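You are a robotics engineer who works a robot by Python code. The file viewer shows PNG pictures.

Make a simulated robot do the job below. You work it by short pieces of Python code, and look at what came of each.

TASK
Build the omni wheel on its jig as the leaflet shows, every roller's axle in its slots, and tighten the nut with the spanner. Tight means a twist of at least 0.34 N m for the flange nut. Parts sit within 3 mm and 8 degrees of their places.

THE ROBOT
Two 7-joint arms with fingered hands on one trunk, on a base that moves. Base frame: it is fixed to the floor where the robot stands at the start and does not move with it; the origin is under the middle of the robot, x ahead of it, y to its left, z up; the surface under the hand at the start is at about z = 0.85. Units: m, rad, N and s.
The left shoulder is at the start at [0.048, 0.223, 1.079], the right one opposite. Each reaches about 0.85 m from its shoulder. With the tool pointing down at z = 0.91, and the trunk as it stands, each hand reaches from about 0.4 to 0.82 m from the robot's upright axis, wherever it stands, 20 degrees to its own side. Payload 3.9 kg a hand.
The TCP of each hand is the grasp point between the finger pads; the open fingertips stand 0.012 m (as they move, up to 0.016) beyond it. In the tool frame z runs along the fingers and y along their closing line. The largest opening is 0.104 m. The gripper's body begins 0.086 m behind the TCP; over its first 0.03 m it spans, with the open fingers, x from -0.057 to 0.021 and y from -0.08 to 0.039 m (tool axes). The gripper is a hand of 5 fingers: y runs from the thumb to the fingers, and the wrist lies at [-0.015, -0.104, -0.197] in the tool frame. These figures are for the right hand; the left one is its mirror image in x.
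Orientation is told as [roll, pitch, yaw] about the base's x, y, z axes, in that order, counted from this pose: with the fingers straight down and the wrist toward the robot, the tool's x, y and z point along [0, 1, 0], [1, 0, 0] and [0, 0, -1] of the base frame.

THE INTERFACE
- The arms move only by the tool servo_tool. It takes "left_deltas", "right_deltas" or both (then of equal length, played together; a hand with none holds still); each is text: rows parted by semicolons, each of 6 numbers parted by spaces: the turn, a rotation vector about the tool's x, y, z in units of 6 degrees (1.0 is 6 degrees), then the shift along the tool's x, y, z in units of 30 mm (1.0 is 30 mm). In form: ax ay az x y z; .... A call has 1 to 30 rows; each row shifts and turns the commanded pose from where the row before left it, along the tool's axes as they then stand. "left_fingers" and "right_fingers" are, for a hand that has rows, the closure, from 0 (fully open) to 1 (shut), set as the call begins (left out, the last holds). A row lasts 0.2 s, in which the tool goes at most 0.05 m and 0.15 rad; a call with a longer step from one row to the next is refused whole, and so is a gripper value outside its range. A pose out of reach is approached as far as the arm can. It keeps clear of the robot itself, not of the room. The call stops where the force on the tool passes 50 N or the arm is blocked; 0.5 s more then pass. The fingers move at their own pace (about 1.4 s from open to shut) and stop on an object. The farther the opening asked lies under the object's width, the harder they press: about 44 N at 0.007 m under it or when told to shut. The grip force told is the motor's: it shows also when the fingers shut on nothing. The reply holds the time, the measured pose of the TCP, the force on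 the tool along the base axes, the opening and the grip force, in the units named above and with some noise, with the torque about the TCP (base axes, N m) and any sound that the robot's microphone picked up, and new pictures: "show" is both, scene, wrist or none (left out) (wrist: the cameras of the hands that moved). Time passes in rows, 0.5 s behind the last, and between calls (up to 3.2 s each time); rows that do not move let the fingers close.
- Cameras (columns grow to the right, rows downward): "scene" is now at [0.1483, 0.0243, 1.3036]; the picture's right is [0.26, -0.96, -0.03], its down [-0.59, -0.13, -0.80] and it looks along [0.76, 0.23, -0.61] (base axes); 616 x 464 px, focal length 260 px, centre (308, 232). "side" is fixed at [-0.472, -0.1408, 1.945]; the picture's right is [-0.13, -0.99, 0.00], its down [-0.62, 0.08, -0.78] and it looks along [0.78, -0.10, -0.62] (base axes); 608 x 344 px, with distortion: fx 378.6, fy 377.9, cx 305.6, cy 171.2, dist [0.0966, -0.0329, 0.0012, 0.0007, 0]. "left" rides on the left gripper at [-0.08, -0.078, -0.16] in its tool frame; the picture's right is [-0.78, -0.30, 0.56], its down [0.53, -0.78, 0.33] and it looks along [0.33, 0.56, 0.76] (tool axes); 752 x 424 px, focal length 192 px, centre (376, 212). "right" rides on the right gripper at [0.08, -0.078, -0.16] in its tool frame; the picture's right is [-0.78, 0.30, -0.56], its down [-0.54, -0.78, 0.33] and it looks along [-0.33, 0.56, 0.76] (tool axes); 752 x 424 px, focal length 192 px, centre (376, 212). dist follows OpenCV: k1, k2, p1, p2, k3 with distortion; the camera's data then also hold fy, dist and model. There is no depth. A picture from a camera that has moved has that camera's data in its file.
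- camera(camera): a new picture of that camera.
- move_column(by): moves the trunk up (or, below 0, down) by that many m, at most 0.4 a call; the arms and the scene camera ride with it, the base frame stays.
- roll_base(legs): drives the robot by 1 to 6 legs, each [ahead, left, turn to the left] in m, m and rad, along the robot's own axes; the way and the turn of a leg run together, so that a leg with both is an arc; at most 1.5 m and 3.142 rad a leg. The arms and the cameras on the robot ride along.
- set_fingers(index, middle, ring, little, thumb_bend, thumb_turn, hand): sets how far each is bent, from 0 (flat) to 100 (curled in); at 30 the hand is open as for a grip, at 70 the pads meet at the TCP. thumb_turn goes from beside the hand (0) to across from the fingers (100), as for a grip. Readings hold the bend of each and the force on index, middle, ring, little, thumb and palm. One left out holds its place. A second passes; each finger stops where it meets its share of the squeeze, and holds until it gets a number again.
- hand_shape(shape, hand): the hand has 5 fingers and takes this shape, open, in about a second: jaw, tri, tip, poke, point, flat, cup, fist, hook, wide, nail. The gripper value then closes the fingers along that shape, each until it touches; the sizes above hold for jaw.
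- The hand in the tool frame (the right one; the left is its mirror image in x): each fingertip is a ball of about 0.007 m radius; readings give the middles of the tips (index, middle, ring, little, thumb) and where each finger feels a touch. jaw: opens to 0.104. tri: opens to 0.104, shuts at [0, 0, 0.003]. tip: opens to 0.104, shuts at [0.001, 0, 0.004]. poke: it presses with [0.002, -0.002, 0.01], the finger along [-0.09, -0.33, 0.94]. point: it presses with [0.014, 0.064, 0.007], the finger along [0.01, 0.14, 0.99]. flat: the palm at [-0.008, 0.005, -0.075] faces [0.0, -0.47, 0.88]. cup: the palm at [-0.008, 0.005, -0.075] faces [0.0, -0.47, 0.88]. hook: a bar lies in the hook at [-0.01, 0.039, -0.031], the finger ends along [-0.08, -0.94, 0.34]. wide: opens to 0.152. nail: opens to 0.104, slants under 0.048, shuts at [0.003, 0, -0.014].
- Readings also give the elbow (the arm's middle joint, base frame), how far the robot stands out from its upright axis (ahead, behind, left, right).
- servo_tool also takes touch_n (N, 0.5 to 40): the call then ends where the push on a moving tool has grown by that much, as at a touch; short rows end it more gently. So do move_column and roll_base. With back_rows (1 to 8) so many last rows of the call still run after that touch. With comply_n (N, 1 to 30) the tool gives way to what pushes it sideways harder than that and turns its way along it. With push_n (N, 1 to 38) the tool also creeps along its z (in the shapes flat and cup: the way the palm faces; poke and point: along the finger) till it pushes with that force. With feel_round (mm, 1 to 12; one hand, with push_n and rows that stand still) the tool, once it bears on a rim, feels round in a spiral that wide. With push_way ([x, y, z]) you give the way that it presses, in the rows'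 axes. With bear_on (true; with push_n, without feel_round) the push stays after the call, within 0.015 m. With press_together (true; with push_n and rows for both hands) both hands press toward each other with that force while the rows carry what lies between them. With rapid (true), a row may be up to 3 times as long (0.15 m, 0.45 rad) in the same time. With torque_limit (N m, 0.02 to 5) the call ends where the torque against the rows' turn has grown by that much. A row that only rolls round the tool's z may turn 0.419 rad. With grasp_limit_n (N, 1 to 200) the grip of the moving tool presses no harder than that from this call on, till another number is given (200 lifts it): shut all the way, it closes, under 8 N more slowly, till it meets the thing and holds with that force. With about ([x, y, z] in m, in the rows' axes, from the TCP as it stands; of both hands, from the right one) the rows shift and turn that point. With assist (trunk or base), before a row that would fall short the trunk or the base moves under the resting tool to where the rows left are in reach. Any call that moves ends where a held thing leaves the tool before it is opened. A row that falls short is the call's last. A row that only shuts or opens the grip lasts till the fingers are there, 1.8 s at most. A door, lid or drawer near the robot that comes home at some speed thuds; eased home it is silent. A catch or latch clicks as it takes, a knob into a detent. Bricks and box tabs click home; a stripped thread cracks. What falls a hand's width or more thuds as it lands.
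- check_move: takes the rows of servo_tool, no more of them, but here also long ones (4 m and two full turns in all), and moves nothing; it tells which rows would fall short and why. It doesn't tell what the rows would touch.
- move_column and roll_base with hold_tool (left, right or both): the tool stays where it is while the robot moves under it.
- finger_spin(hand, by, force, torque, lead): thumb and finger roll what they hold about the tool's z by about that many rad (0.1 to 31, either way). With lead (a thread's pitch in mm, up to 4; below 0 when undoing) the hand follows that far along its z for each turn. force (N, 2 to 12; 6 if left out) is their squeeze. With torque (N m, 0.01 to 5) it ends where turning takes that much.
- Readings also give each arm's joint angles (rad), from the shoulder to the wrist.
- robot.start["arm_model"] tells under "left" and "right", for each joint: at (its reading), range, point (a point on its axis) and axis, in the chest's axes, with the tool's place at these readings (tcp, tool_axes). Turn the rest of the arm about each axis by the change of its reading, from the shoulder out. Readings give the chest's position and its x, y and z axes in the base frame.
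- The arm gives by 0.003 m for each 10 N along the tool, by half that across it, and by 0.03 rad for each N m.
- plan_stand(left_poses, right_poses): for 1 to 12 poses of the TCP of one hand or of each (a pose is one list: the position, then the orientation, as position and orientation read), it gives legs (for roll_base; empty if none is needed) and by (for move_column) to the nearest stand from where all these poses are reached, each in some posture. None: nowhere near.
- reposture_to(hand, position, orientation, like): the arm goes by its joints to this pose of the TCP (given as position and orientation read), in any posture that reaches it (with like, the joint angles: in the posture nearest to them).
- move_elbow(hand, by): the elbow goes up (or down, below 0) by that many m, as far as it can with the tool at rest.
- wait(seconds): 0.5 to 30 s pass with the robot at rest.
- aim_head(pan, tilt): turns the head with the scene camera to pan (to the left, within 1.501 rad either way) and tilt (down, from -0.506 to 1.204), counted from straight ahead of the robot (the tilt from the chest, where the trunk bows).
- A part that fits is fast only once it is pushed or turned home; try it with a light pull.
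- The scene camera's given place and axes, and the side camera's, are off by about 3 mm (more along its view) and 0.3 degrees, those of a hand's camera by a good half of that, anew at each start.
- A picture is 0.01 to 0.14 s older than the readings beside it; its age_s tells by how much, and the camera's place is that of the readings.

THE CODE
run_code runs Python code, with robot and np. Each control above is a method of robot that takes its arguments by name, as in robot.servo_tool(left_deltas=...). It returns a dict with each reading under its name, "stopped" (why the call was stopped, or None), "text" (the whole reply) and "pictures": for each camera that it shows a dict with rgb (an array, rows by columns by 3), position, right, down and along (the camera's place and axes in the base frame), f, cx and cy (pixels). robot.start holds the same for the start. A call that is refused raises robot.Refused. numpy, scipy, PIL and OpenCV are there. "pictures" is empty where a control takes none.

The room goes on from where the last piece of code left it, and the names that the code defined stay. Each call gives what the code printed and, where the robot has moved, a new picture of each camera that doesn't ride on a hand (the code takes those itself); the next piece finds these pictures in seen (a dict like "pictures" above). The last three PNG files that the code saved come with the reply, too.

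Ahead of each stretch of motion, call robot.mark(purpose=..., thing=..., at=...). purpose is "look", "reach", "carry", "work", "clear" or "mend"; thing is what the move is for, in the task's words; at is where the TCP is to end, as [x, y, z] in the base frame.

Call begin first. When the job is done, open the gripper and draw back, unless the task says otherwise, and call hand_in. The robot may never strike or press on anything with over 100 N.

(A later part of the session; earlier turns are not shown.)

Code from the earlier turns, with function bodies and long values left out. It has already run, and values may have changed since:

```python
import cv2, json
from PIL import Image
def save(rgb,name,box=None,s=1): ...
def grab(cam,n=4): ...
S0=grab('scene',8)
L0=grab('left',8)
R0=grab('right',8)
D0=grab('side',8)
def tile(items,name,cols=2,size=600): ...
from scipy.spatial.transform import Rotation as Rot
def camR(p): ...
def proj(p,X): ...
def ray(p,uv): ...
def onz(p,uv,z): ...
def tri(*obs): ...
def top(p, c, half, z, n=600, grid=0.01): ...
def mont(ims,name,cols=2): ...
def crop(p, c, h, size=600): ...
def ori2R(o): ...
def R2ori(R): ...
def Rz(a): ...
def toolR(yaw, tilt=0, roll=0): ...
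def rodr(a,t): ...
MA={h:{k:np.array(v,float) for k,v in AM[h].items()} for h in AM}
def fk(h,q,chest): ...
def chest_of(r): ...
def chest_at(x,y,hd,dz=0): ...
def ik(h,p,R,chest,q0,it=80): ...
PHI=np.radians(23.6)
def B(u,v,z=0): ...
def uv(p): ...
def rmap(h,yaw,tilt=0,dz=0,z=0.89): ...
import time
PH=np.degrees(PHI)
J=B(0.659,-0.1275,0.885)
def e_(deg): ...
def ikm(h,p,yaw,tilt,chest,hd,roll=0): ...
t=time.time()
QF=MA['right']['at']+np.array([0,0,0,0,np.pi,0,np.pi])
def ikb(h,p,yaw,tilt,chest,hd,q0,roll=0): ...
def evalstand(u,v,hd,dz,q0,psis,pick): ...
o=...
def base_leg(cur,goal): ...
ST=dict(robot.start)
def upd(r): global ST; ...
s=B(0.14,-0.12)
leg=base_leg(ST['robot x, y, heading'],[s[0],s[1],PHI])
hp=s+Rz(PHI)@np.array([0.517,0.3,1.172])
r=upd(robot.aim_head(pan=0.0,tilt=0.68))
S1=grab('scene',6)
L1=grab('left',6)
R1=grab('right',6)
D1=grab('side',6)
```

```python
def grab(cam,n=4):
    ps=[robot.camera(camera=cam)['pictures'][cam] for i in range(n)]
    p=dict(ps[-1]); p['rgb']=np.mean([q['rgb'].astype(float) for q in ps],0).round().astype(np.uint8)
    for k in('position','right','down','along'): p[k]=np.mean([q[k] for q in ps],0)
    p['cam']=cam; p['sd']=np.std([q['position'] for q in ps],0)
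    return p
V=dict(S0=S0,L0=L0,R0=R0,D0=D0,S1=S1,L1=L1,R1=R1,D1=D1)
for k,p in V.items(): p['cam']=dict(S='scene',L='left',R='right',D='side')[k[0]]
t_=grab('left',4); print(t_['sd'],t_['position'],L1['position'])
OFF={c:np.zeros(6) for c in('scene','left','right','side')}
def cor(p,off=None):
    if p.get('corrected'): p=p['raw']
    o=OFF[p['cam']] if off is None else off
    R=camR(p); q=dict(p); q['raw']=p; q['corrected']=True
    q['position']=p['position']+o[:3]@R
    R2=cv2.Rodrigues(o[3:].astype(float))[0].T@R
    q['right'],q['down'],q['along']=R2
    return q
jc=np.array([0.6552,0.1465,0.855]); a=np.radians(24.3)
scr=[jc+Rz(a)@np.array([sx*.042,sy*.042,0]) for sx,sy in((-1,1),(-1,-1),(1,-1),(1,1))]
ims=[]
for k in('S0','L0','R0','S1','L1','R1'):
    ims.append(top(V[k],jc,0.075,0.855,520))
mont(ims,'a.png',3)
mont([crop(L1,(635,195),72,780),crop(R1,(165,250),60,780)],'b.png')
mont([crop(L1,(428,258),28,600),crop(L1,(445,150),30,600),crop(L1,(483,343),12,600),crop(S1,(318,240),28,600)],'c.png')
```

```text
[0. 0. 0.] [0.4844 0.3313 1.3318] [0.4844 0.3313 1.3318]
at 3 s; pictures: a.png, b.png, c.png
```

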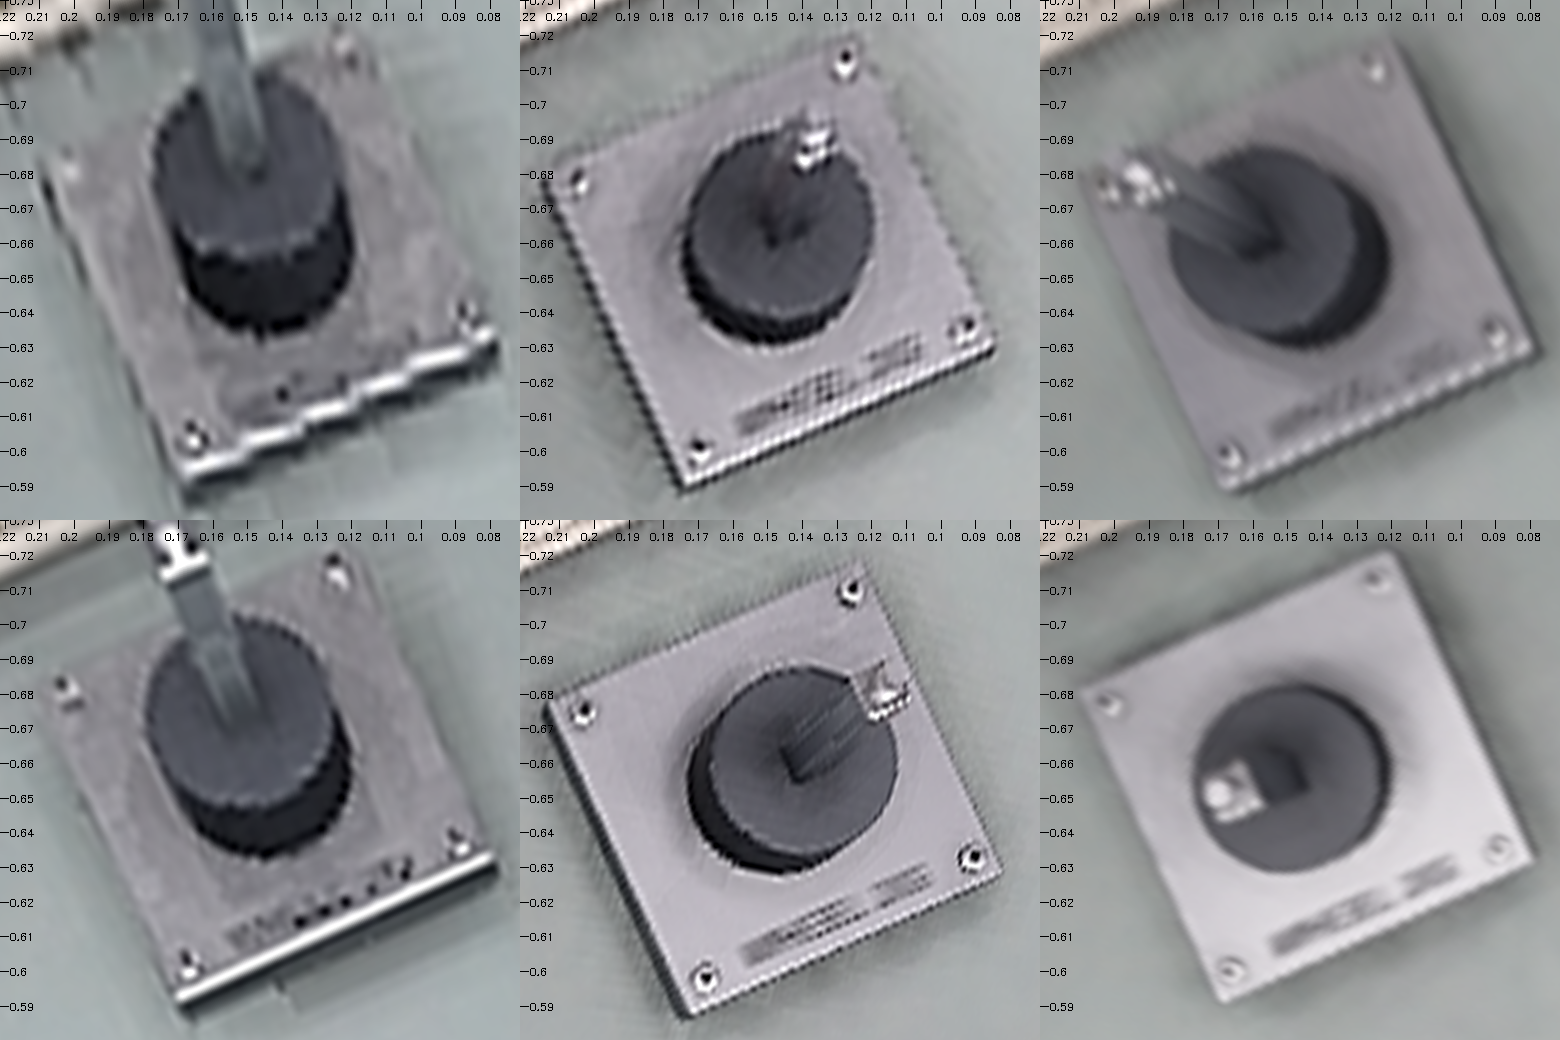

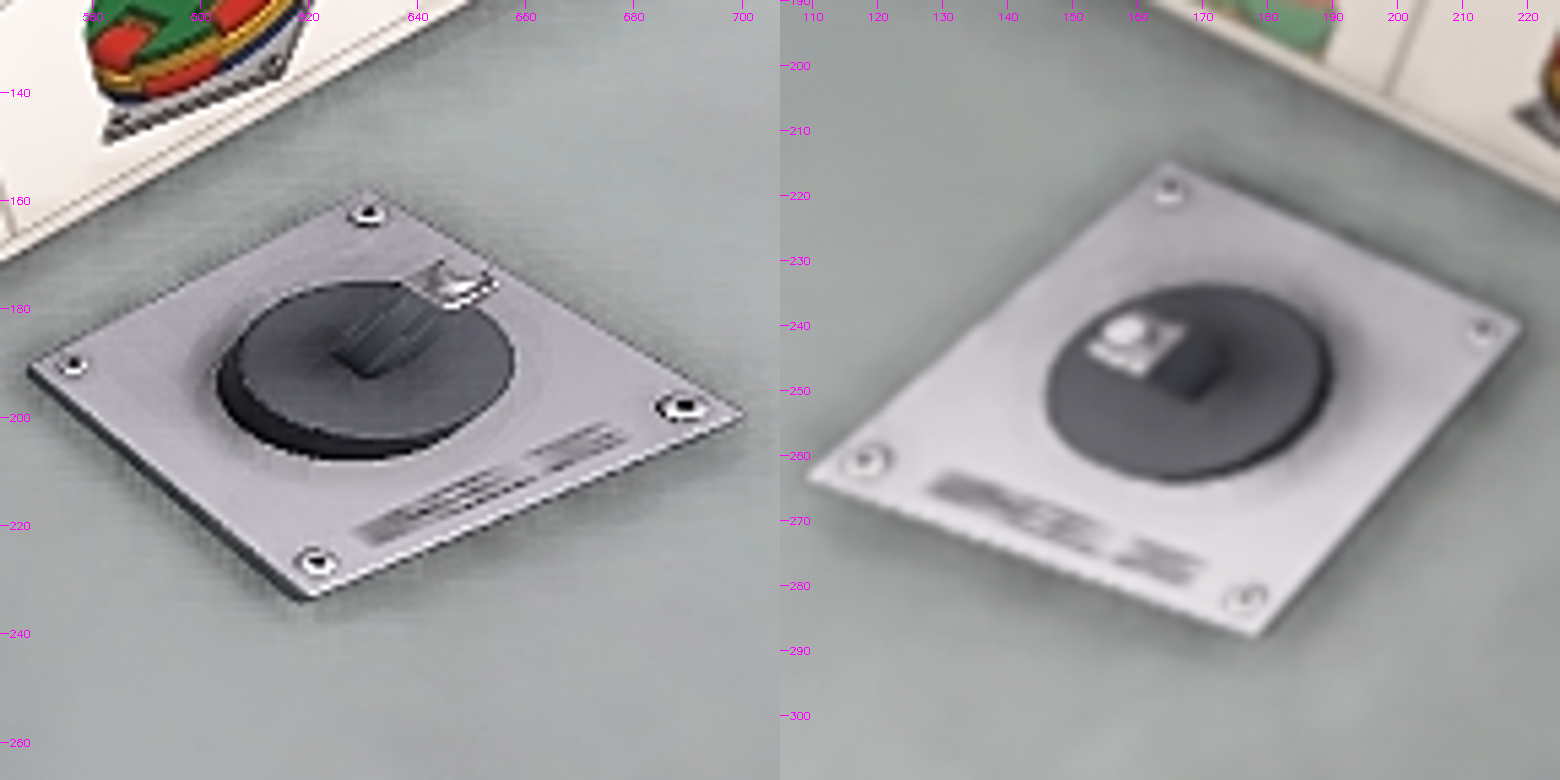

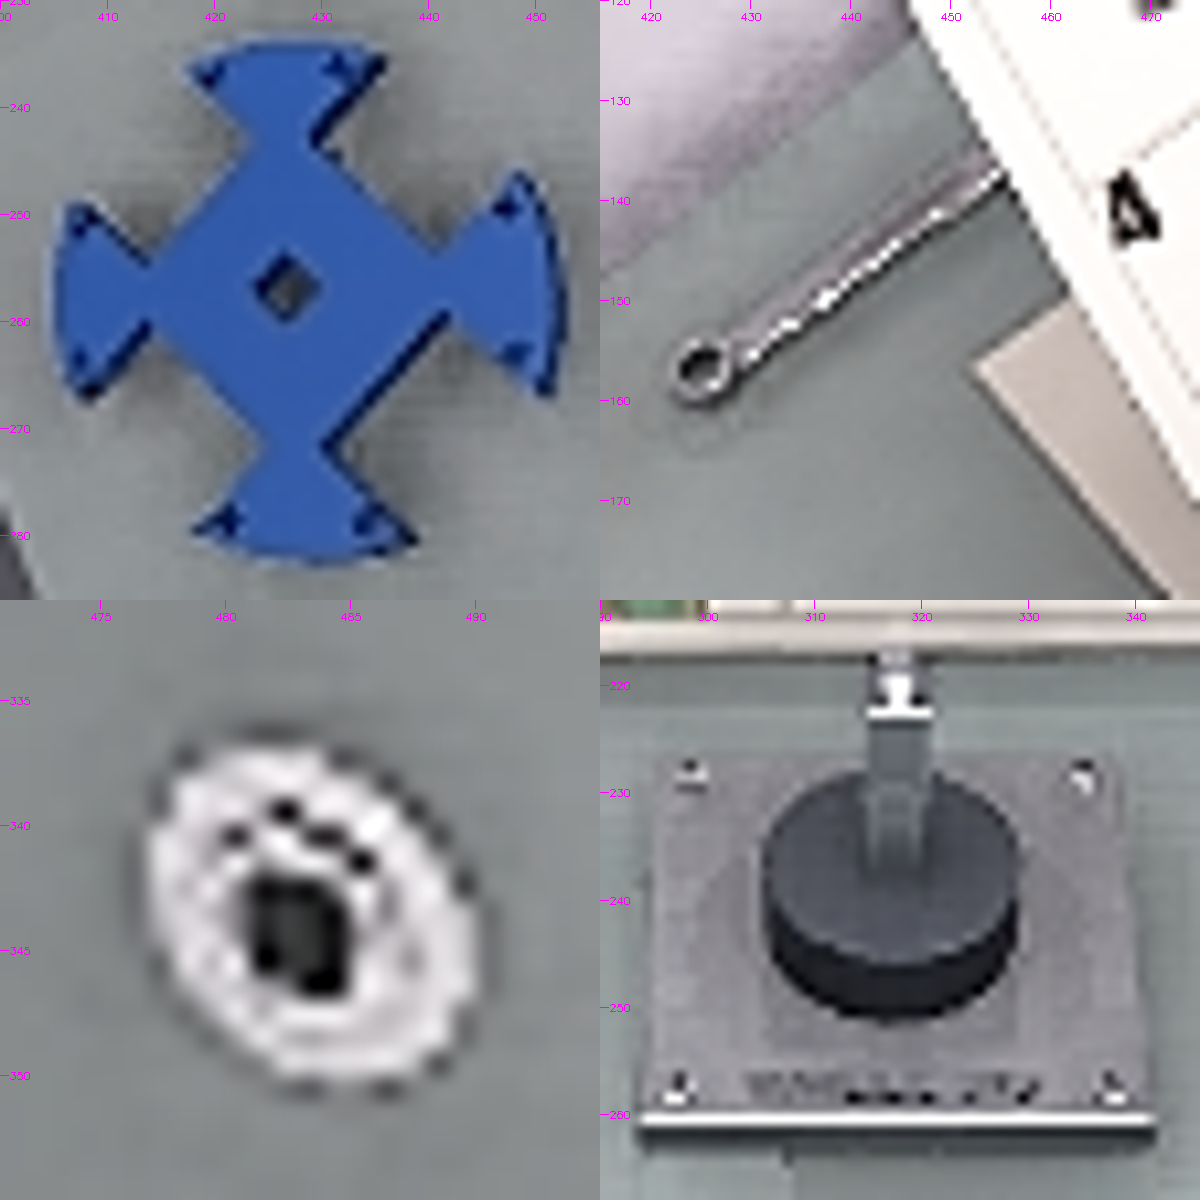

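```python
SS=6
def plate_outline(R,w,d,n=7):
    pts=[]; a0=np.arcsin(w/R); xr=np.sqrt(R*R-w*w)
    for k in range(4):
        loc=[(d,-w),(d,w)]+[(R*np.cos(t),R*np.sin(t)) for t in np.linspace(a0,np.pi/2-a0,n)]
        c,s=np.cos(k*np.pi/2),np.sin(k*np.pi/2); pts+=[(c*x-s*y,s*x+c*y) for x,y in loc]
    return np.array(pts)
def sq(h,a=0,hy=None):
    hy=h if hy is None else hy
    return np.array([(h,-hy),(h,hy),(-h,hy),(-h,-hy)])@Rz(a)[:2,:2].T
def circ(r,n=40): t=np.arange(n)*2*np.pi/n; return r*np.c_[np.cos(t),np.sin(t)]
def Tm(x,y,z,yaw,rx=0,ry=0): return (np.array([x,y,z]),Rot.from_rotvec([rx,ry,0]).as_matrix()@Rz(yaw))
class Canvas:
    def __init__(s,cam,win):
        s.R=camR(cam); s.p=np.array(cam['position']); s.cam=cam; s.win=win; s.im=np.zeros(((win[3]-win[1])*SS,(win[2]-win[0])*SS),np.uint8)
    def px(s,X):
        if 'dist' in s.cam: u=proj(s.cam,X)
        else:
            c=(X-s.p)@s.R.T; u=c[...,:2]/np.maximum(c[...,2:],1e-3)*s.cam['f']+[s.cam['cx'],s.cam['cy']]
        return np.round(((u-s.win[:2])*SS-.5)*16).astype(np.int32)
    def poly(s,Xs,l): cv2.fillPoly(s.im,[s.px(X) for X in Xs],int(l),8,4)
    def hull(s,X,l): cv2.fillConvexPoly(s.im,cv2.convexHull(s.px(X.reshape(-1,3))),int(l),8,4)
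    def prism(s,T,out,z0,z1,lt,ls,holes=()):
        t,R=T; W=lambda o,z: np.c_[o,np.full(len(o),z)]@R.T+t
        cl=(s.p-t)@R
        for o in [h[::-1] for h in holes]+[out]:
            a=s.px(W(o,z0)); b=s.px(W(o,z1)); d=np.roll(o,-1,0)-o; n=np.c_[d[:,1],-d[:,0]]
            for i in np.nonzero(((cl[:2]-o)*n).sum(1)>0)[0]:
                j=(i+1)%len(o); cv2.fillConvexPoly(s.im,np.array([a[i],a[j],b[j],b[i]]),int(ls),8,4)
        s.poly([W(out,z1)]+[W(h,z1) for h in holes],lt)
PAR={}; STEP={}; PRI={}
def par(n,v,step,sig=None):
    PAR[n]=float(v); STEP[n]=step
    if sig: PRI[n]=(float(v),sig)
for c,(st,sr) in dict(scene=(.003,.005),left=(.0018,.003),right=(.0018,.003),side=(.003,.005)).items():
    for i in range(6): par('%s%d'%(c,i),0,3e-4 if i<3 else 1e-3,st if i<3 else sr)
def camof(vn,P):
    p=V[vn]; c=p['cam']
    return cor(p,np.array([P['%s%d'%(c,i)]+P.get('%s_j%d'%(vn,i),0) for i in range(6)]))
def addview(vn,p=None):
    if p is not None: V[vn]=p
    for i in range(3): par('%s_j%d'%(vn,i),0,3e-4,0.0003)
for k in V: addview(k)
class Rec(dict):
    def __init__(s,d): super().__init__(d); s.used=set()
    def __getitem__(s,k): s.used.add(k); return super().__getitem__(k)
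    def get(s,k,d=None):
        if k in s: return s[k]
        return d
BLUR=dict(scene=.45,left=.45,right=.9,side=.7)
class Term:
    def __init__(s,vn,draw,pts,band=2.5,ign=(),occl=None,k=5,ycw=None):
        s.vn=vn; s.draw=draw; s.band=band; s.ign=ign; s.occl=occl; s.k=k; s.ycw=ycw
        u=proj(camof(vn,PAR),np.array(pts)); H,W=V[vn]['rgb'].shape[:2]
        s.win=np.array([max(0,int(u[:,0].min()-7)),max(0,int(u[:,1].min()-7)),min(W,int(u[:,0].max()+8)),min(H,int(u[:,1].max()+8))])
        s.img=V[vn]['rgb'][s.win[1]:s.win[3],s.win[0]:s.win[2]].astype(np.float32)
        if ycw is not None: s.dat=s.img@np.array(ycw,np.float32).T
        else: s.dat=s.img
        s.extra=0
    def lab(s,P):
        c=Canvas(camof(s.vn,P),s.win); s.draw(c,P); return c.im
    def cov(s,im):
        h,w=s.img.shape[:2]; sg=np.hypot(BLUR[V[s.vn]['cam']],s.extra)
        return np.stack([cv2.GaussianBlur(cv2.resize((im==l).astype(np.float32),(w,h),interpolation=cv2.INTER_AREA),(0,0),sg) for l in s.ls],-1)
    def prep(s,P):
        R=Rec(P); im=s.lab(R); s.used=R.used; s.ls=[l for l in np.unique(im) if l not in s.ign]
        h,w=s.img.shape[:2]; sm=im[SS//2::SS,SS//2::SS]; b=int(np.ceil(s.band+2*s.extra)); K=cv2.getStructuringElement(cv2.MORPH_ELLIPSE,(2*b+1,2*b+1))
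        m=cv2.dilate(sm,K)!=cv2.erode(sm,K)
        if s.ign: m&=cv2.dilate(np.isin(sm,s.ign).astype(np.uint8),np.ones((5,5),np.uint8))==0
        if s.occl is not None: m&=~s.occl[s.win[1]:s.win[3],s.win[0]:s.win[2]]
        s.m=m; d=s.dat if not s.extra else cv2.GaussianBlur(s.dat,(0,0),s.extra).reshape(s.dat.shape)
        s.y=d[m]; A=s.cov(im)[m]
        s.w=np.ones(len(A))
        for it in range(3):
            Aw=A*s.w[:,None]; s.col=np.linalg.solve(Aw.T@Aw+1e-4*np.eye(A.shape[1]),Aw.T@(s.y*s.w[:,None])); r=np.linalg.norm(A@s.col-s.y,axis=1)
            sc=np.median(r)*1.5+1; s.w=1/np.sqrt(1+(r/(2*sc))**2)
        s.sc=sc
    def res(s,P):
        A=s.cov(s.lab(P))[s.m]
        return ((A@s.col-s.y)*s.w[:,None]).ravel()/(s.sc*s.k)
    def show(s,size=390):
        im=s.lab(PAR); h,w=im.shape; f=size/max(h,w); W,H=int(w*f),int(h*f)
        o=cv2.resize(s.img.astype(np.uint8),(W,H),interpolation=cv2.INTER_CUBIC); l=cv2.resize(im,(W,H),interpolation=cv2.INTER_NEAREST)
        e=(l!=np.roll(l,1,0))|(l!=np.roll(l,1,1)); o[e]=(255,0,255); cv2.putText(o,s.vn,(3,12),0,.45,(0,0,0),1); return o
class PtTerm:
    def __init__(s,vn,fn,uv,sig=.4): s.vn=vn; s.fn=fn; s.uv=np.array(uv,float); s.sig=sig; s.extra=0
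    def prep(s,P): R=Rec(P); s.res(R); s.used=R.used
    def res(s,P): return ((proj(camof(s.vn,P),s.fn(P))-s.uv)/s.sig).ravel()
def solve(terms,free=None,sched=(1.5,1.5,.8,.8,0,0,0),verbose=True):
    for ex in sched:
        for t in terms: t.extra=ex; t.prep(PAR)
        names=sorted({n for t in terms for n in t.used if n in STEP and (free is None or free(n))}); ix={n:i for i,n in enumerate(names)}
        H=np.zeros((len(names),)*2); g=np.zeros(len(names))
        for t in terms:
            r0=t.res(PAR); us=[n for n in t.used if n in ix]; Jc=[]; cache={}
            for n in us:
                key=n if '_j' not in n else V[t.vn]['cam']+n[-1]
                if key not in cache:
                    P=dict(PAR); P[n]+=STEP[n]; a=t.res(P); P[n]-=2*STEP[n]; cache[key]=(a-t.res(P))/2/STEP[n]
                Jc.append(cache[key])
            if not us: continue
            Jc=np.array(Jc,float); I=[ix[n] for n in us]; H[np.ix_(I,I)]+=Jc@Jc.T; g[I]+=Jc@r0
        for n in names:
            m,sg=PRI.get(n,(PAR[n],STEP[n]*40)); H[ix[n],ix[n]]+=1/sg**2; g[ix[n]]+=(PAR[n]-m)/sg**2
        d=-np.linalg.solve(H,g)
        for n in names: PAR[n]+=d[ix[n]]
    C=np.sqrt(np.diag(np.linalg.inv(H)))
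    for c in OFF: OFF[c]=np.array([PAR['%s%d'%(c,i)] for i in range(6)])
    if verbose: print('; '.join('%s %.4f(%.1f)'%(n,PAR[n],C[ix[n]]*1e3) for n in names if '_j' not in n and (verbose is True or verbose(n))))
par('zt',.85,3e-4,.003)
par('jx',.6555,3e-4);par('jy',.1465,3e-4);par('ja',np.radians(24),6e-3);par('jh',.05,3e-4);par('jt',.005,3e-4,.002);par('jr',.025,3e-4);par('jb',.024,3e-4);par('jp',.006,2e-4,.001);par('jq',.067,3e-4,.005)
def draw_jig(c,P,post=True):
    T=Tm(P['jx'],P['jy'],P['zt'],P['ja'])
    c.prism(T,sq(P['jh']),0,P['jt'],1,2); c.prism(T,circ(P['jr']),P['jt'],P['jb'],3,4)
    if post:
        c.prism(T,sq(.006),P['jb'],.08,9,9)
par('R',.062,3e-4);par('w',.022,3e-4);par('d',.028,3e-4);par('hh',.0065,3e-4,.001)
par('bx',.565,3e-4);par('by',.495,3e-4);par('ba',np.radians(40),6e-3);par('bt',.009,3e-4,.003)
par('gx',.989,3e-4);par('gy',-.181,3e-4);par('ga',np.radians(-7),6e-3);par('gt',.006,3e-4,.003)
def PO(P): return plate_outline(P['R'],P['w'],P['d'])
def draw_blue(c,P): c.prism(Tm(P['bx'],P['by'],P['zt'],P['ba']),PO(P),0,P['bt'],1,2,[sq(P['hh'])])
def draw_green(c,P): c.prism(Tm(P['gx'],P['gy'],P['zt'],P['ga']),PO(P),0,P['gt'],1,2,[sq(P['hh'],np.pi/4)])
par('yx',.854,3e-4);par('yy',-.29,3e-4);par('ya',np.radians(-15),6e-3);par('yt',.028,3e-4,.004);par('ym',.011,3e-4,.004)
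def draw_yellow(c,P):
    c.prism(Tm(P['yx'],P['yy'],P['zt'],P['ya']+np.pi/4),PO(P),0,P['ym'],3,2)
    c.prism(Tm(P['yx'],P['yy'],P['zt'],P['ya']),PO(P),P['ym'],P['yt'],1,2,[sq(P['hh'],np.pi/4)])
def box(x,y,h,z0,z1): return [(x+a*h,y+b*h,z) for a in(-1,1) for b in(-1,1) for z in(z0,z1)]
def ring(x,y,h,z0,z1): return [(x+a,y+b,z) for a,b in circ(h,12) for z in(z0,z1)]
TT={}
for k in('S0','S1','L0','L1','R0','R1'): TT['jig'+k]=Term(k,draw_jig,ring(.6555,.1465,.072,.85,.86),ign=(9,))
for k in('S0','S1','L1','D0','D1'): TT['blue'+k]=Term(k,draw_blue,ring(.565,.495,.066,.85,.86))
for k in('S0','S1','L0','R0','D0'): TT['green'+k]=Term(k,draw_green,ring(.989,-.181,.066,.85,.86))
for k in('S0','S1','R0','R1','D0'): TT['yel'+k]=Term(k,draw_yellow,ring(.854,-.29,.066,.85,.88))
t0=time.time(); solve(list(TT.values())); print(time.time()-t0)
ts=list(TT.values())
mont([t.show() for t in ts[:11]],'a.png',4); mont([t.show() for t in ts[11:]],'b.png',4)
```

```text
R 0.0593(0.1); ba 0.7808(3.8); bt 0.0105(0.3); bx 0.5653(0.3); by 0.4981(0.3); d 0.0294(0.1); ga -0.1323(3.1); gt 0.0069(0.2); gx 0.9900(0.3); gy -0.1822(0.3); hh 0.0063(0.3); ja 0.4240(3.0); jb 0.0285(0.5); jh 0.0503(0.1); jr 0.0260(0.1); jt 0.0078(0.3); jx 0.6563(0.2); jy 0.1462(0.2); left0 0.0009(0.4); left1 -0.0001(0.4); left2 0.0011(0.4); left3 0.0041(0.6); left4 0.0036(0.7); left5 -0.0032(0.6); right0 0.0009(0.6); right1 0.0005(0.6); right2 -0.0012(0.4); right3 -0.0008(0.9); right4 -0.0010(0.9); right5 0.0069(0.8); scene0 0.0015(0.4); scene1 -0.0006(0.4); scene2 0.0033(0.3); scene3 -0.0009(0.6); scene4 -0.0051(0.5); scene5 0.0023(0.4); side0 0.0005(1.0); side1 0.0011(0.7); side2 -0.0021(0.6); side3 -0.0007(0.5); side4 0.0012(0.6); side5 -0.0012(0.7); w 0.0209(0.1); ya -0.3002(5.8); ym 0.0113(0.5); yt 0.0292(0.4); yx 0.8517(0.4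); yy -0.2898(0.3); zt 0.8483(0.3)
14.585078716278076
at 3 s; pictures: a.png, b.png
```

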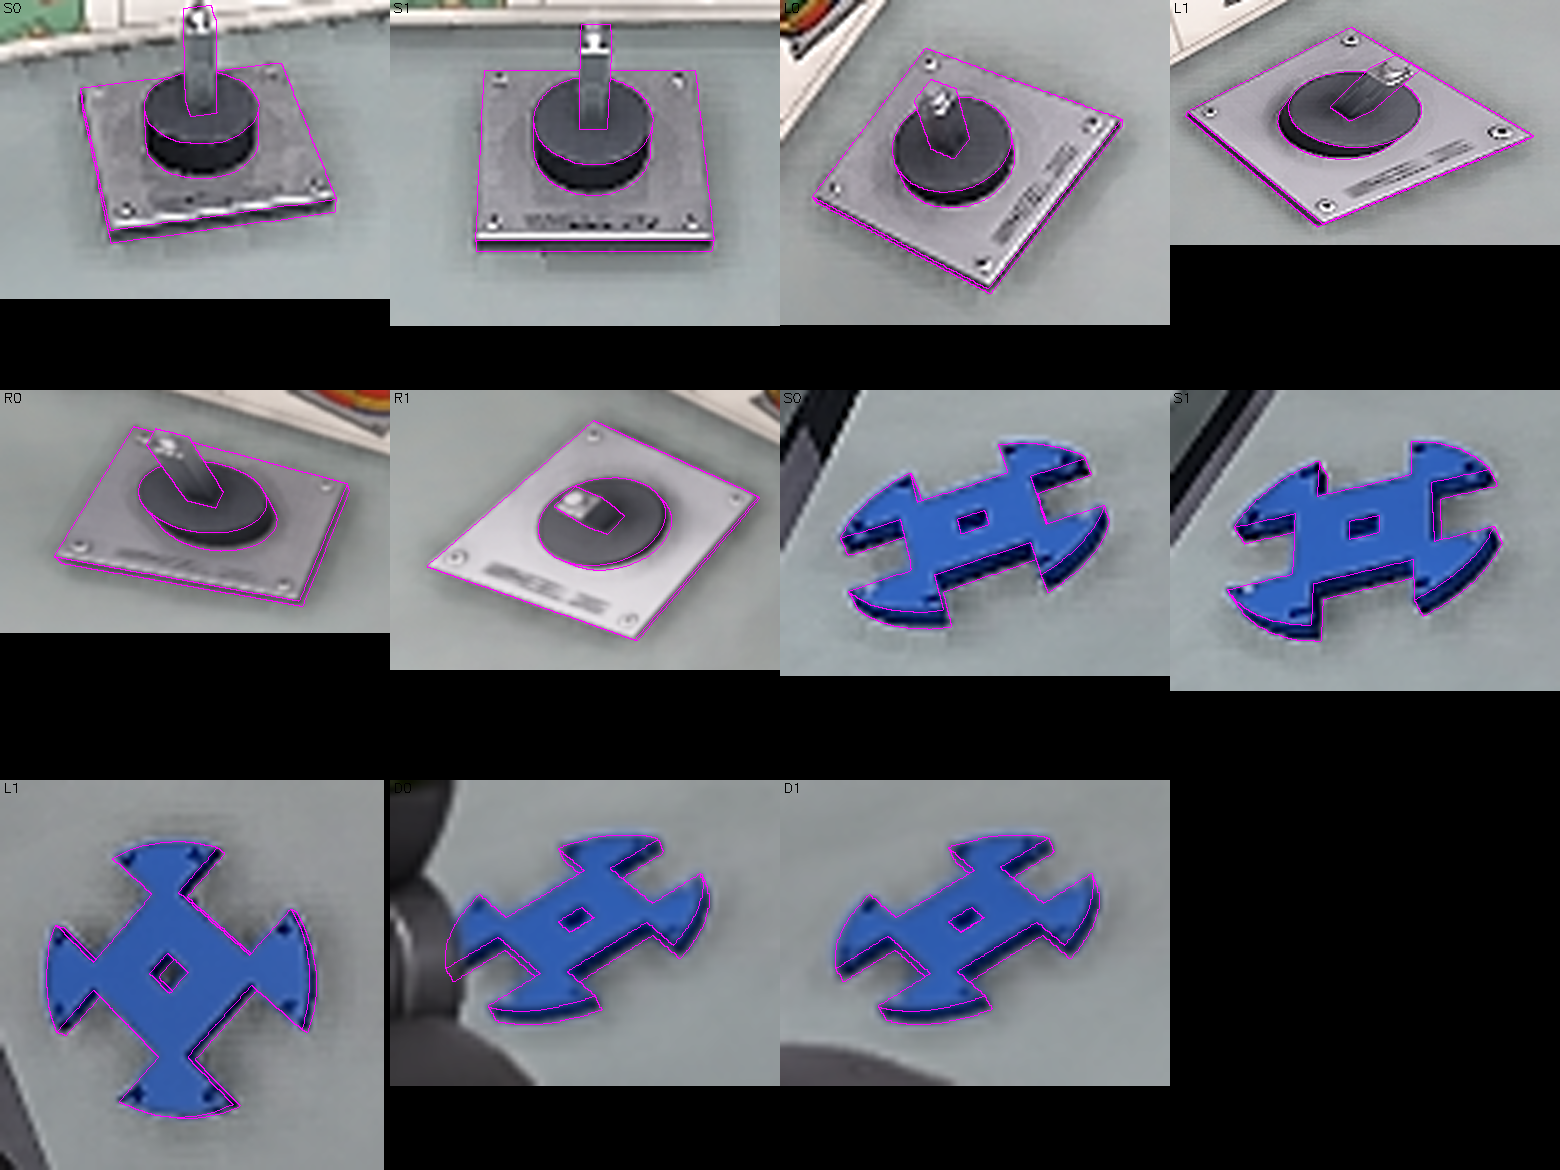

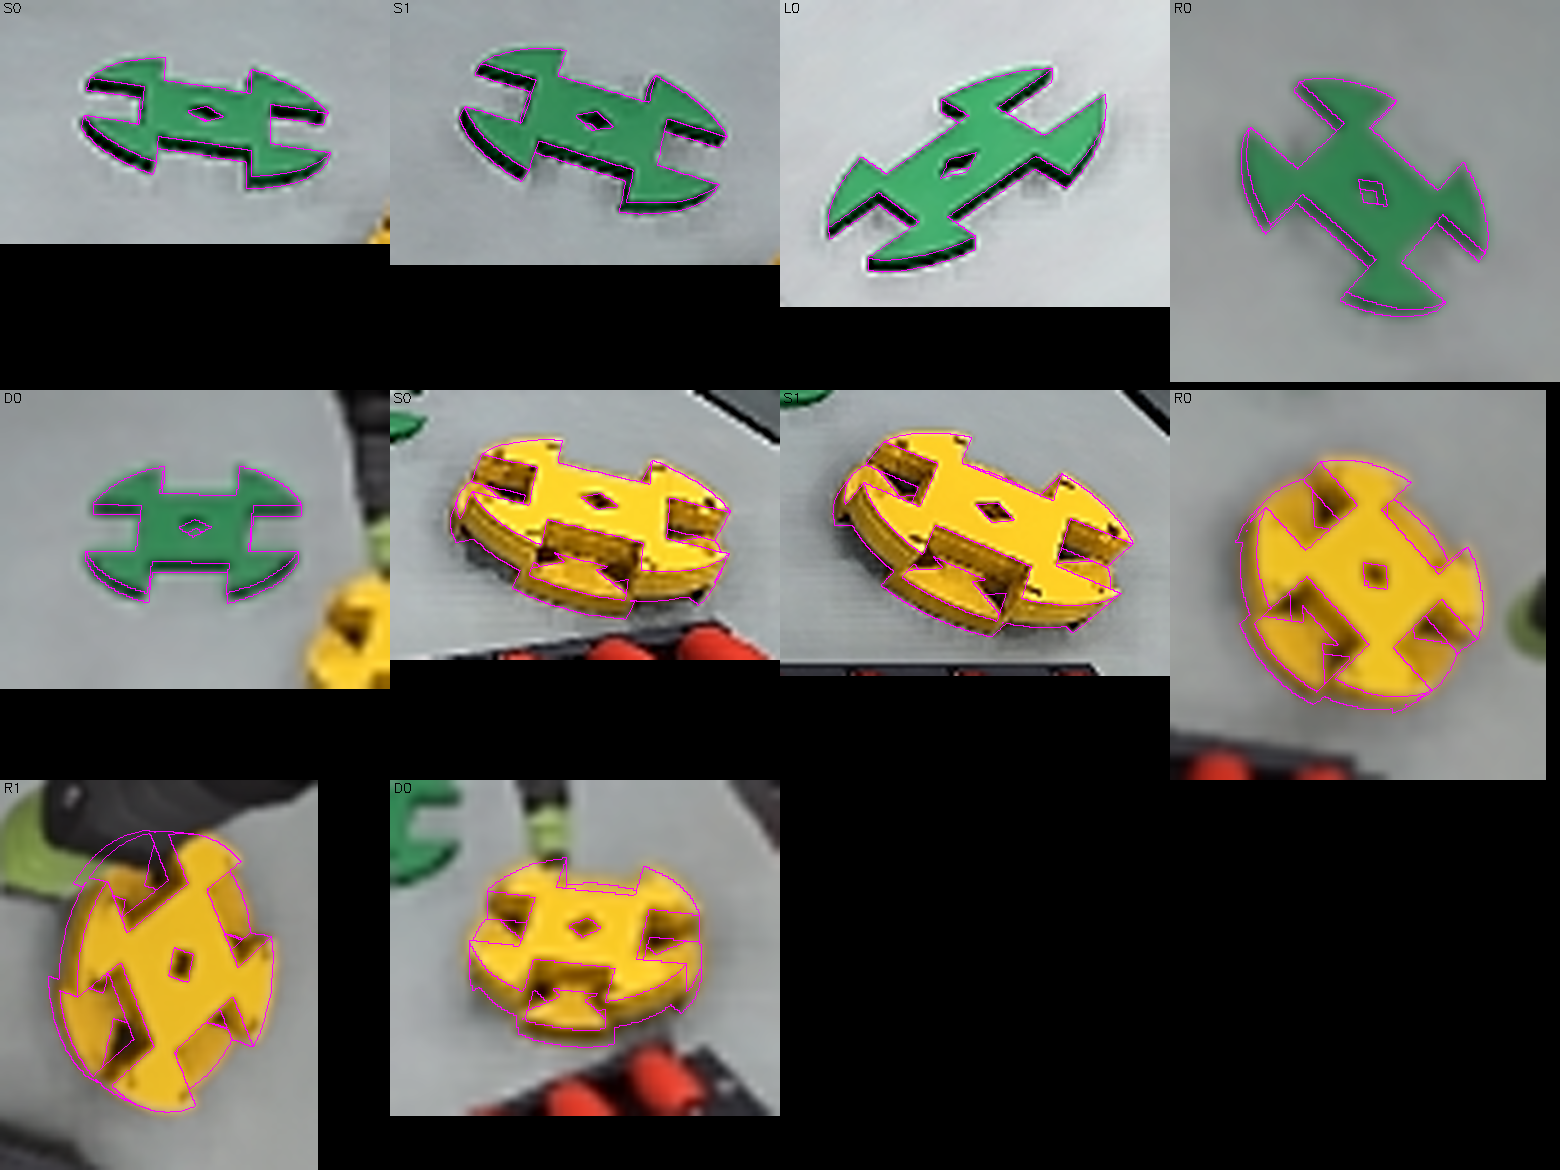

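```python
from scipy.spatial.transform import Slerp
from scipy.ndimage import gaussian_filter1d
def pose(h): return np.array(ST[h+'_position'],float),ori2R(ST[h+'_orientation'])
def rv(R): return Rot.from_matrix(R).as_rotvec()
def plan(start,wps,v=0.04,w=0.13,rnd=0.02,ease=True,nmin=1,vend=None):
    ps=[start[0]]+[np.array(x[0],float) for x in wps]; Rs=[start[1]]
    for x in wps: Rs.append(x[1] if x[1] is not None else Rs[-1])
    ds=[max(np.linalg.norm(ps[i+1]-ps[i])/v,np.linalg.norm(rv(Rs[i].T@Rs[i+1]))/w,1e-4) for i in range(len(wps))]
    s=np.r_[0,np.cumsum(ds)]; N=600; t=np.linspace(0,s[-1],N)
    P=np.stack([np.interp(t,s,np.array(ps)[:,k]) for k in range(3)],1); Q=Slerp(s,Rot.from_matrix(Rs))(np.clip(t,0,s[-1])).as_quat()
    for i in range(1,N):
        if Q[i]@Q[i-1]<0: Q[i]*=-1
    if len(wps)>1 and rnd:
        sg=min(rnd/v/s[-1]*N/2,N/8)
        def sm(A):
            E=np.vstack([2*A[0]-A[:0:-1],A,2*A[-1]-A[-2::-1]]); return gaussian_filter1d(E,sg,axis=0)[N-1:2*N-1]
        P=sm(P); Q=sm(Q)
    n=max(nmin,int(np.ceil(s[-1]+(1.6 if ease and s[-1]>1 else 0))))
    sp=np.ones(n)
    if ease and n>=3:
        sp[0]=.5; sp[-1]=.3
        if n>=4: sp[-2]=.7
    f=np.cumsum(sp)/sp.sum()*(N-1); ii=np.arange(N)
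    return [(np.array([np.interp(x,ii,P[:,k]) for k in range(3)]),Rot.from_quat([np.interp(x,ii,Q[:,k]) for k in range(4)]).as_matrix()) for x in f]
def rows_of(start,seq):
    p,R=start; out=[]
    for p2,R2 in seq:
        out.append(np.r_[rv(R.T@R2)/np.radians(6),R.T@(p2-p)/0.03]); p,R=p2,R2
    return '; '.join(' '.join('%.4f'%x for x in r) for r in out)
def brief(r,h):
    p,R=pose(h)
    print('t',r.get('time'),'stop',r['stopped'],'| p',p,'uv',uv(p),'ori',np.degrees(ST[h+'_orientation']).round(1),'| F',r[h+'_contact_force'],'T',r[h+'_torque'],'w',r[h+'_gripper_width'],'g',r[h+'_gripper_force'],'ff',r[h+'_finger forces'])
    ks=set(k+':' for k in robot.start)
    for ln in r['text'].split('\n'):
        if not any(ln.startswith(k) for k in ks): print('   >',ln)
def go(h,wps,f=None,v=0.04,w=0.13,rnd=0.02,hold=0,pre=0,ease=True,nmin=1,check=False,start=None,**kw):
    st=start or pose(h); seq=plan(st,wps,v,w,rnd,ease,nmin); seq=[st]*pre+seq+[seq[-1]]*hold
    a={h+'_deltas':rows_of(st,seq)}
    if check: r=robot.check_move(**a); print(len(seq),'rows:',r['text']); return r
    if f is not None: a[h+'_fingers']=float(f)
    r=upd(robot.servo_tool(**a,**kw)); brief(r,h)
    p,R=pose(h); print('   err mm',((p-seq[-1][0])*1e3).round(1),'deg',np.degrees(rv(R@seq[-1][1].T)).round(2),'q',ST[h+'_joint angles'])
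    return r
def mark(pu,th,at): robot.mark(purpose=pu,thing=th,at=[round(float(x),4) for x in at])
def tips(h): return np.array(ST[h+'_fingertips'])
pb=np.array([PAR['bx'],PAR['by'],0.0]); Rb=toolR(np.degrees(PAR['ba']))
mark('reach','blue plate',pb+[0,0,0.865])
r=upd(robot.hand_shape(shape='tri',hand='left')); brief(r,'left'); print(tips('left'),ST['left_bend'])
go('left',[(pb+[0,0,0.91],Rb)],check=True)
```

```text
t 4.2 stop None | p [0.5221 0.4342 1.1708] uv [0.6523 0.1889] ori [ 0.   0.2 24.2] | F [0.0, 0.3, -1.4] T [-0.01, -0.02, -0.02] w 0.1014 g 0.1 ff [0.0, 0.0, 0.0, 0.0, 0.0, 0.0]
[[-0.0088  0.0579  0.0028]
 [ 0.0085  0.0587  0.0049]
 [ 0.0252 -0.0077 -0.0501]
 [ 0.0357 -0.0085 -0.0553]
 [-0.0004 -0.0584  0.0026]] [31.0, 30.0, 92.0, 92.0, 30.0, 97.0]
9 rows: every row is in reach
left fingertips at the last pose, as now bent (base frame): [[0.613, 0.533, 0.908], [0.601, 0.546, 0.907], [0.542, 0.51, 0.961], [0.533, 0.517, 0.966], [0.523, 0.457, 0.909]]
at 4 s; pictures: scene, side
```

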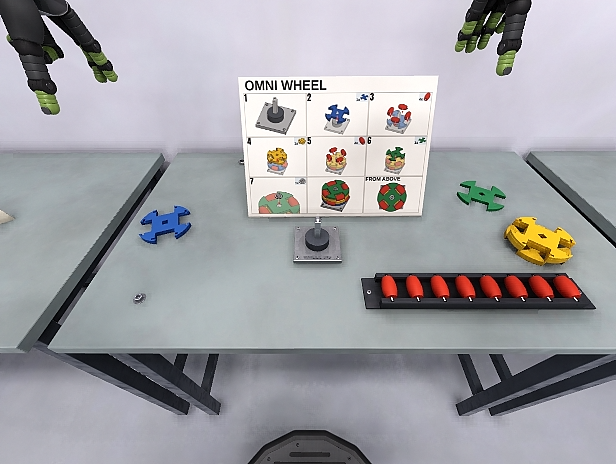

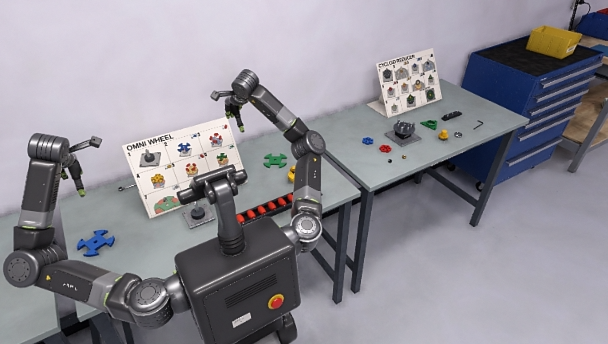

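```python
r=go('left',[(pb+[0,0,0.895],Rb)],f=0.29,hold=1); print(tips('left'))
addview('L2',grab('left',4)); addview('S2',grab('scene',4))
save(V['L2']['rgb'],'l.png',s=2)
```

```text
t 6.6 stop None | p [0.5658 0.4973 0.895 ] uv [0.7176 0.2292] ori [-0.1  0.2 44.7] | F [0.6, 1.0, 0.4] T [-0.01, -0.02, 0.01] w 0.0745 g 0.1 ff [0.1, 0.1, 0.0, 0.1, 0.0, 0.1]
   > left joints allow a turn about the tool's z of: [2.269, -2.269]
   err mm [ 0.5 -0.8  0. ] deg [-0.2   0.04 -0.04] q [1.351, 0.976, -1.051, 1.719, 0.866, -1.466, 0.988]
[[-0.0097  0.0442  0.0039]
 [ 0.009   0.0434  0.0045]
 [ 0.025  -0.0071 -0.0551]
 [ 0.036  -0.0077 -0.0617]
 [ 0.     -0.0447  0.0029]]
at 7 s; pictures: scene, side, l.png
```

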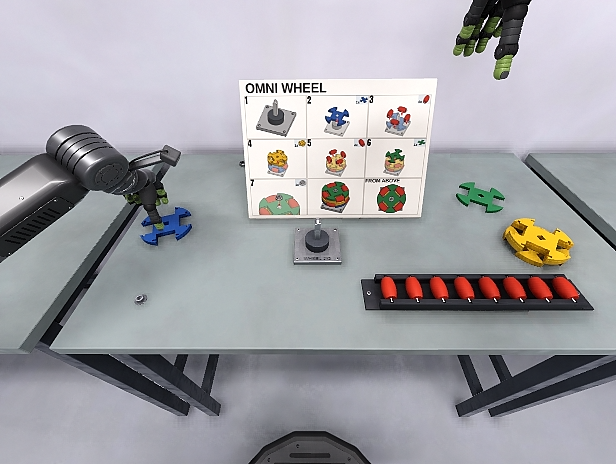

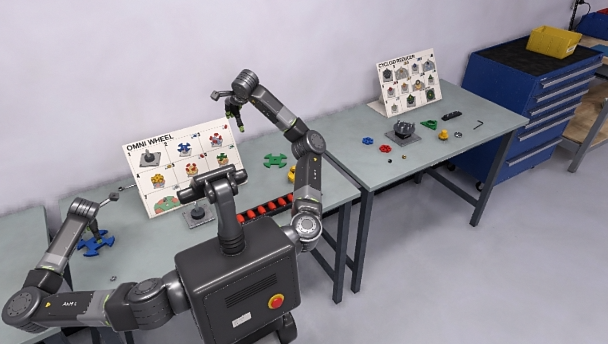

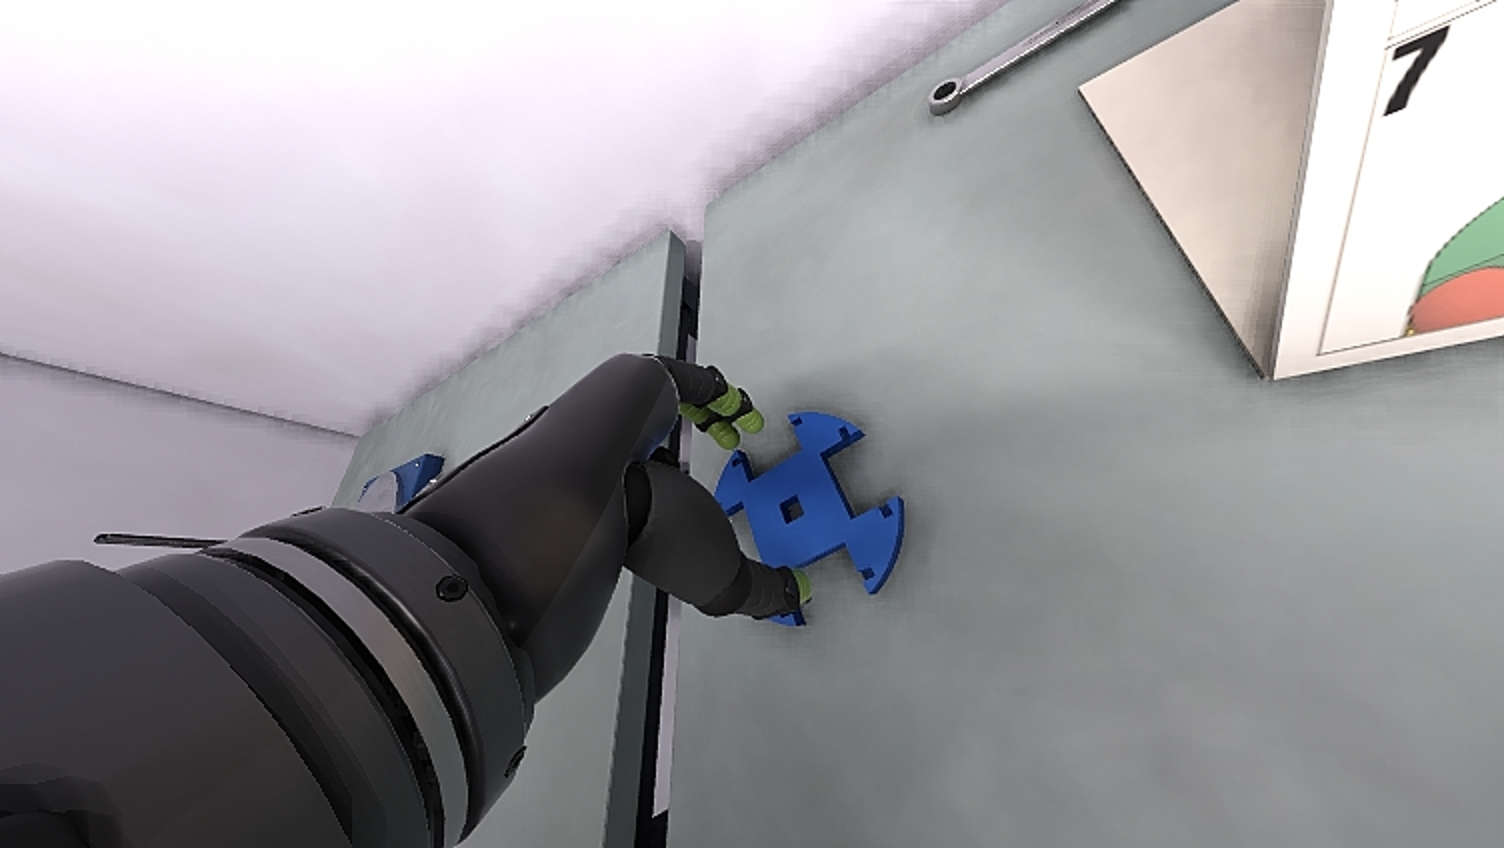

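```python
from scipy import ndimage as ndi
def handmask(p,thr=88,dil=2):
    a=cv2.GaussianBlur(p['rgb'],(0,0),.7).astype(int); R_,G_,B_=a[...,0],a[...,1],a[...,2]; mx=a.max(2); sat=(mx-a.min(2))/(mx+1.)
    pad=(G_>B_+18)&(R_>B_+8)&(G_>R_+4)
    dark=(mx<thr)&(sat<.35)&(R_>=G_-2)
    m=ndi.binary_opening(dark|pad,iterations=1); l,n=ndi.label(m); sz=ndi.sum(m,l,range(1,n+1))
    m=np.isin(l,1+np.nonzero(sz>150)[0])|ndi.binary_opening(pad)
    return ndi.binary_dilation(ndi.binary_closing(m,iterations=2),iterations=dil)
par('rho',.0455,3e-4,.003);par('sw',.0022,2e-4,.001);par('sl',.028,3e-4,.003);par('sd',.005,3e-4,.002)
def slotted(P,n=7):
    R,w,d,rho,sw,sl=P['R'],P['w'],P['d'],P['rho'],P['sw'],P['sl']; pts=[]; a0=np.arcsin(w/R)
    for k in range(4):
        loc=[(rho+sw,-w),(rho+sw,-sl),(rho-sw,-sl),(rho-sw,-w),(d,-w),(d,w),(rho-sw,w),(rho-sw,sl),(rho+sw,sl),(rho+sw,w)]+[(R*np.cos(t),R*np.sin(t)) for t in np.linspace(a0,np.pi/2-a0,n)]
        c,s=np.cos(k*np.pi/2),np.sin(k*np.pi/2); pts+=[(c*x-s*y,s*x+c*y) for x,y in loc]
    return np.array(pts)
def blue_at(c,P,T):
    c.prism(T,PO(P),0,P['bt']-P['sd'],3,2,[sq(P['hh'])]); c.prism(T,slotted(P),P['bt']-P['sd'],P['bt'],1,2,[sq(P['hh'])])
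def draw_blue2(c,P): blue_at(c,P,Tm(P['bx'],P['by'],P['zt'],P['ba']))
m=handmask(V['L2'])
TT['blueL2']=Term('L2',draw_blue2,ring(.565,.498,.064,.85,.86),occl=m)
TT['blueL1']=Term('L1',draw_blue2,ring(.565,.498,.064,.85,.86))
TT['jigS2']=Term('S2',draw_jig,ring(.6555,.1465,.072,.85,.86),ign=(9,))
TT['greenS2']=Term('S2',draw_green,ring(.989,-.181,.066,.85,.86))
solve([TT['blueL2']],free=lambda n:n in('rho','sw','sl','sd','L2_j0','L2_j1','L2_j2'),sched=(1.5,1,.5,0,0))
solve(list(TT.values()),sched=(0,0,0))
o=V['L2']['rgb'].copy(); o[m]=o[m]//2+[100,0,0]
mont([TT['blueL2'].show(780),crop(V['L2'],(402,258),60,780)],'a.png')
mont([top(cor(V['L2']),(0.90,0.41),0.12,0.853,780),top(cor(V['L1']),(0.90,0.41),0.12,0.853,780)],'b.png')
Image.fromarray(o).save('c.png')
```

```text
rho 0.0467(0.3); sd 0.0045(1.5); sl 0.0275(0.5); sw 0.0023(0.3)
R 0.0592(0.1); ba 0.7802(2.5); bt 0.0105(0.2); bx 0.5656(0.3); by 0.4984(0.3); d 0.0292(0.1); ga -0.1318(2.6); gt 0.0071(0.2); gx 0.9897(0.3); gy -0.1820(0.2); hh 0.0063(0.2); ja 0.4253(2.6); jb 0.0290(0.4); jh 0.0501(0.1); jr 0.0259(0.1); jt 0.0086(0.3); jx 0.6560(0.2); jy 0.1462(0.2); left0 0.0012(0.3); left1 -0.0005(0.3); left2 0.0007(0.3); left3 0.0037(0.5); left4 0.0030(0.6); left5 -0.0028(0.5); rho 0.0469(0.3); right0 0.0008(0.6); right1 0.0000(0.5); right2 -0.0010(0.4); right3 -0.0014(0.9); right4 -0.0015(0.9); right5 0.0061(0.8); scene0 0.0019(0.4); scene1 -0.0000(0.3); scene2 0.0037(0.3); scene3 0.0000(0.5); scene4 -0.0058(0.4); scene5 0.0026(0.4); sd 0.0045(1.1); side0 -0.0002(0.9); side1 0.0011(0.8); side2 -0.0025(0.6); side3 -0.0008(0.5); side4 0.0015(0.6); side5 -0.0010(0.7); sl 0.0276(0.5); sw 0.0023(0.3); w 0.0209(0.1); ya -0.3001(5.5); ym 0.0113(0.5); yt 0.0290(0.4); yx 0.8517(0.4); yy -0.2895(0.3); zt 0.8480(0.2)
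at 7 s; pictures: a.png, b.png, c.png
```

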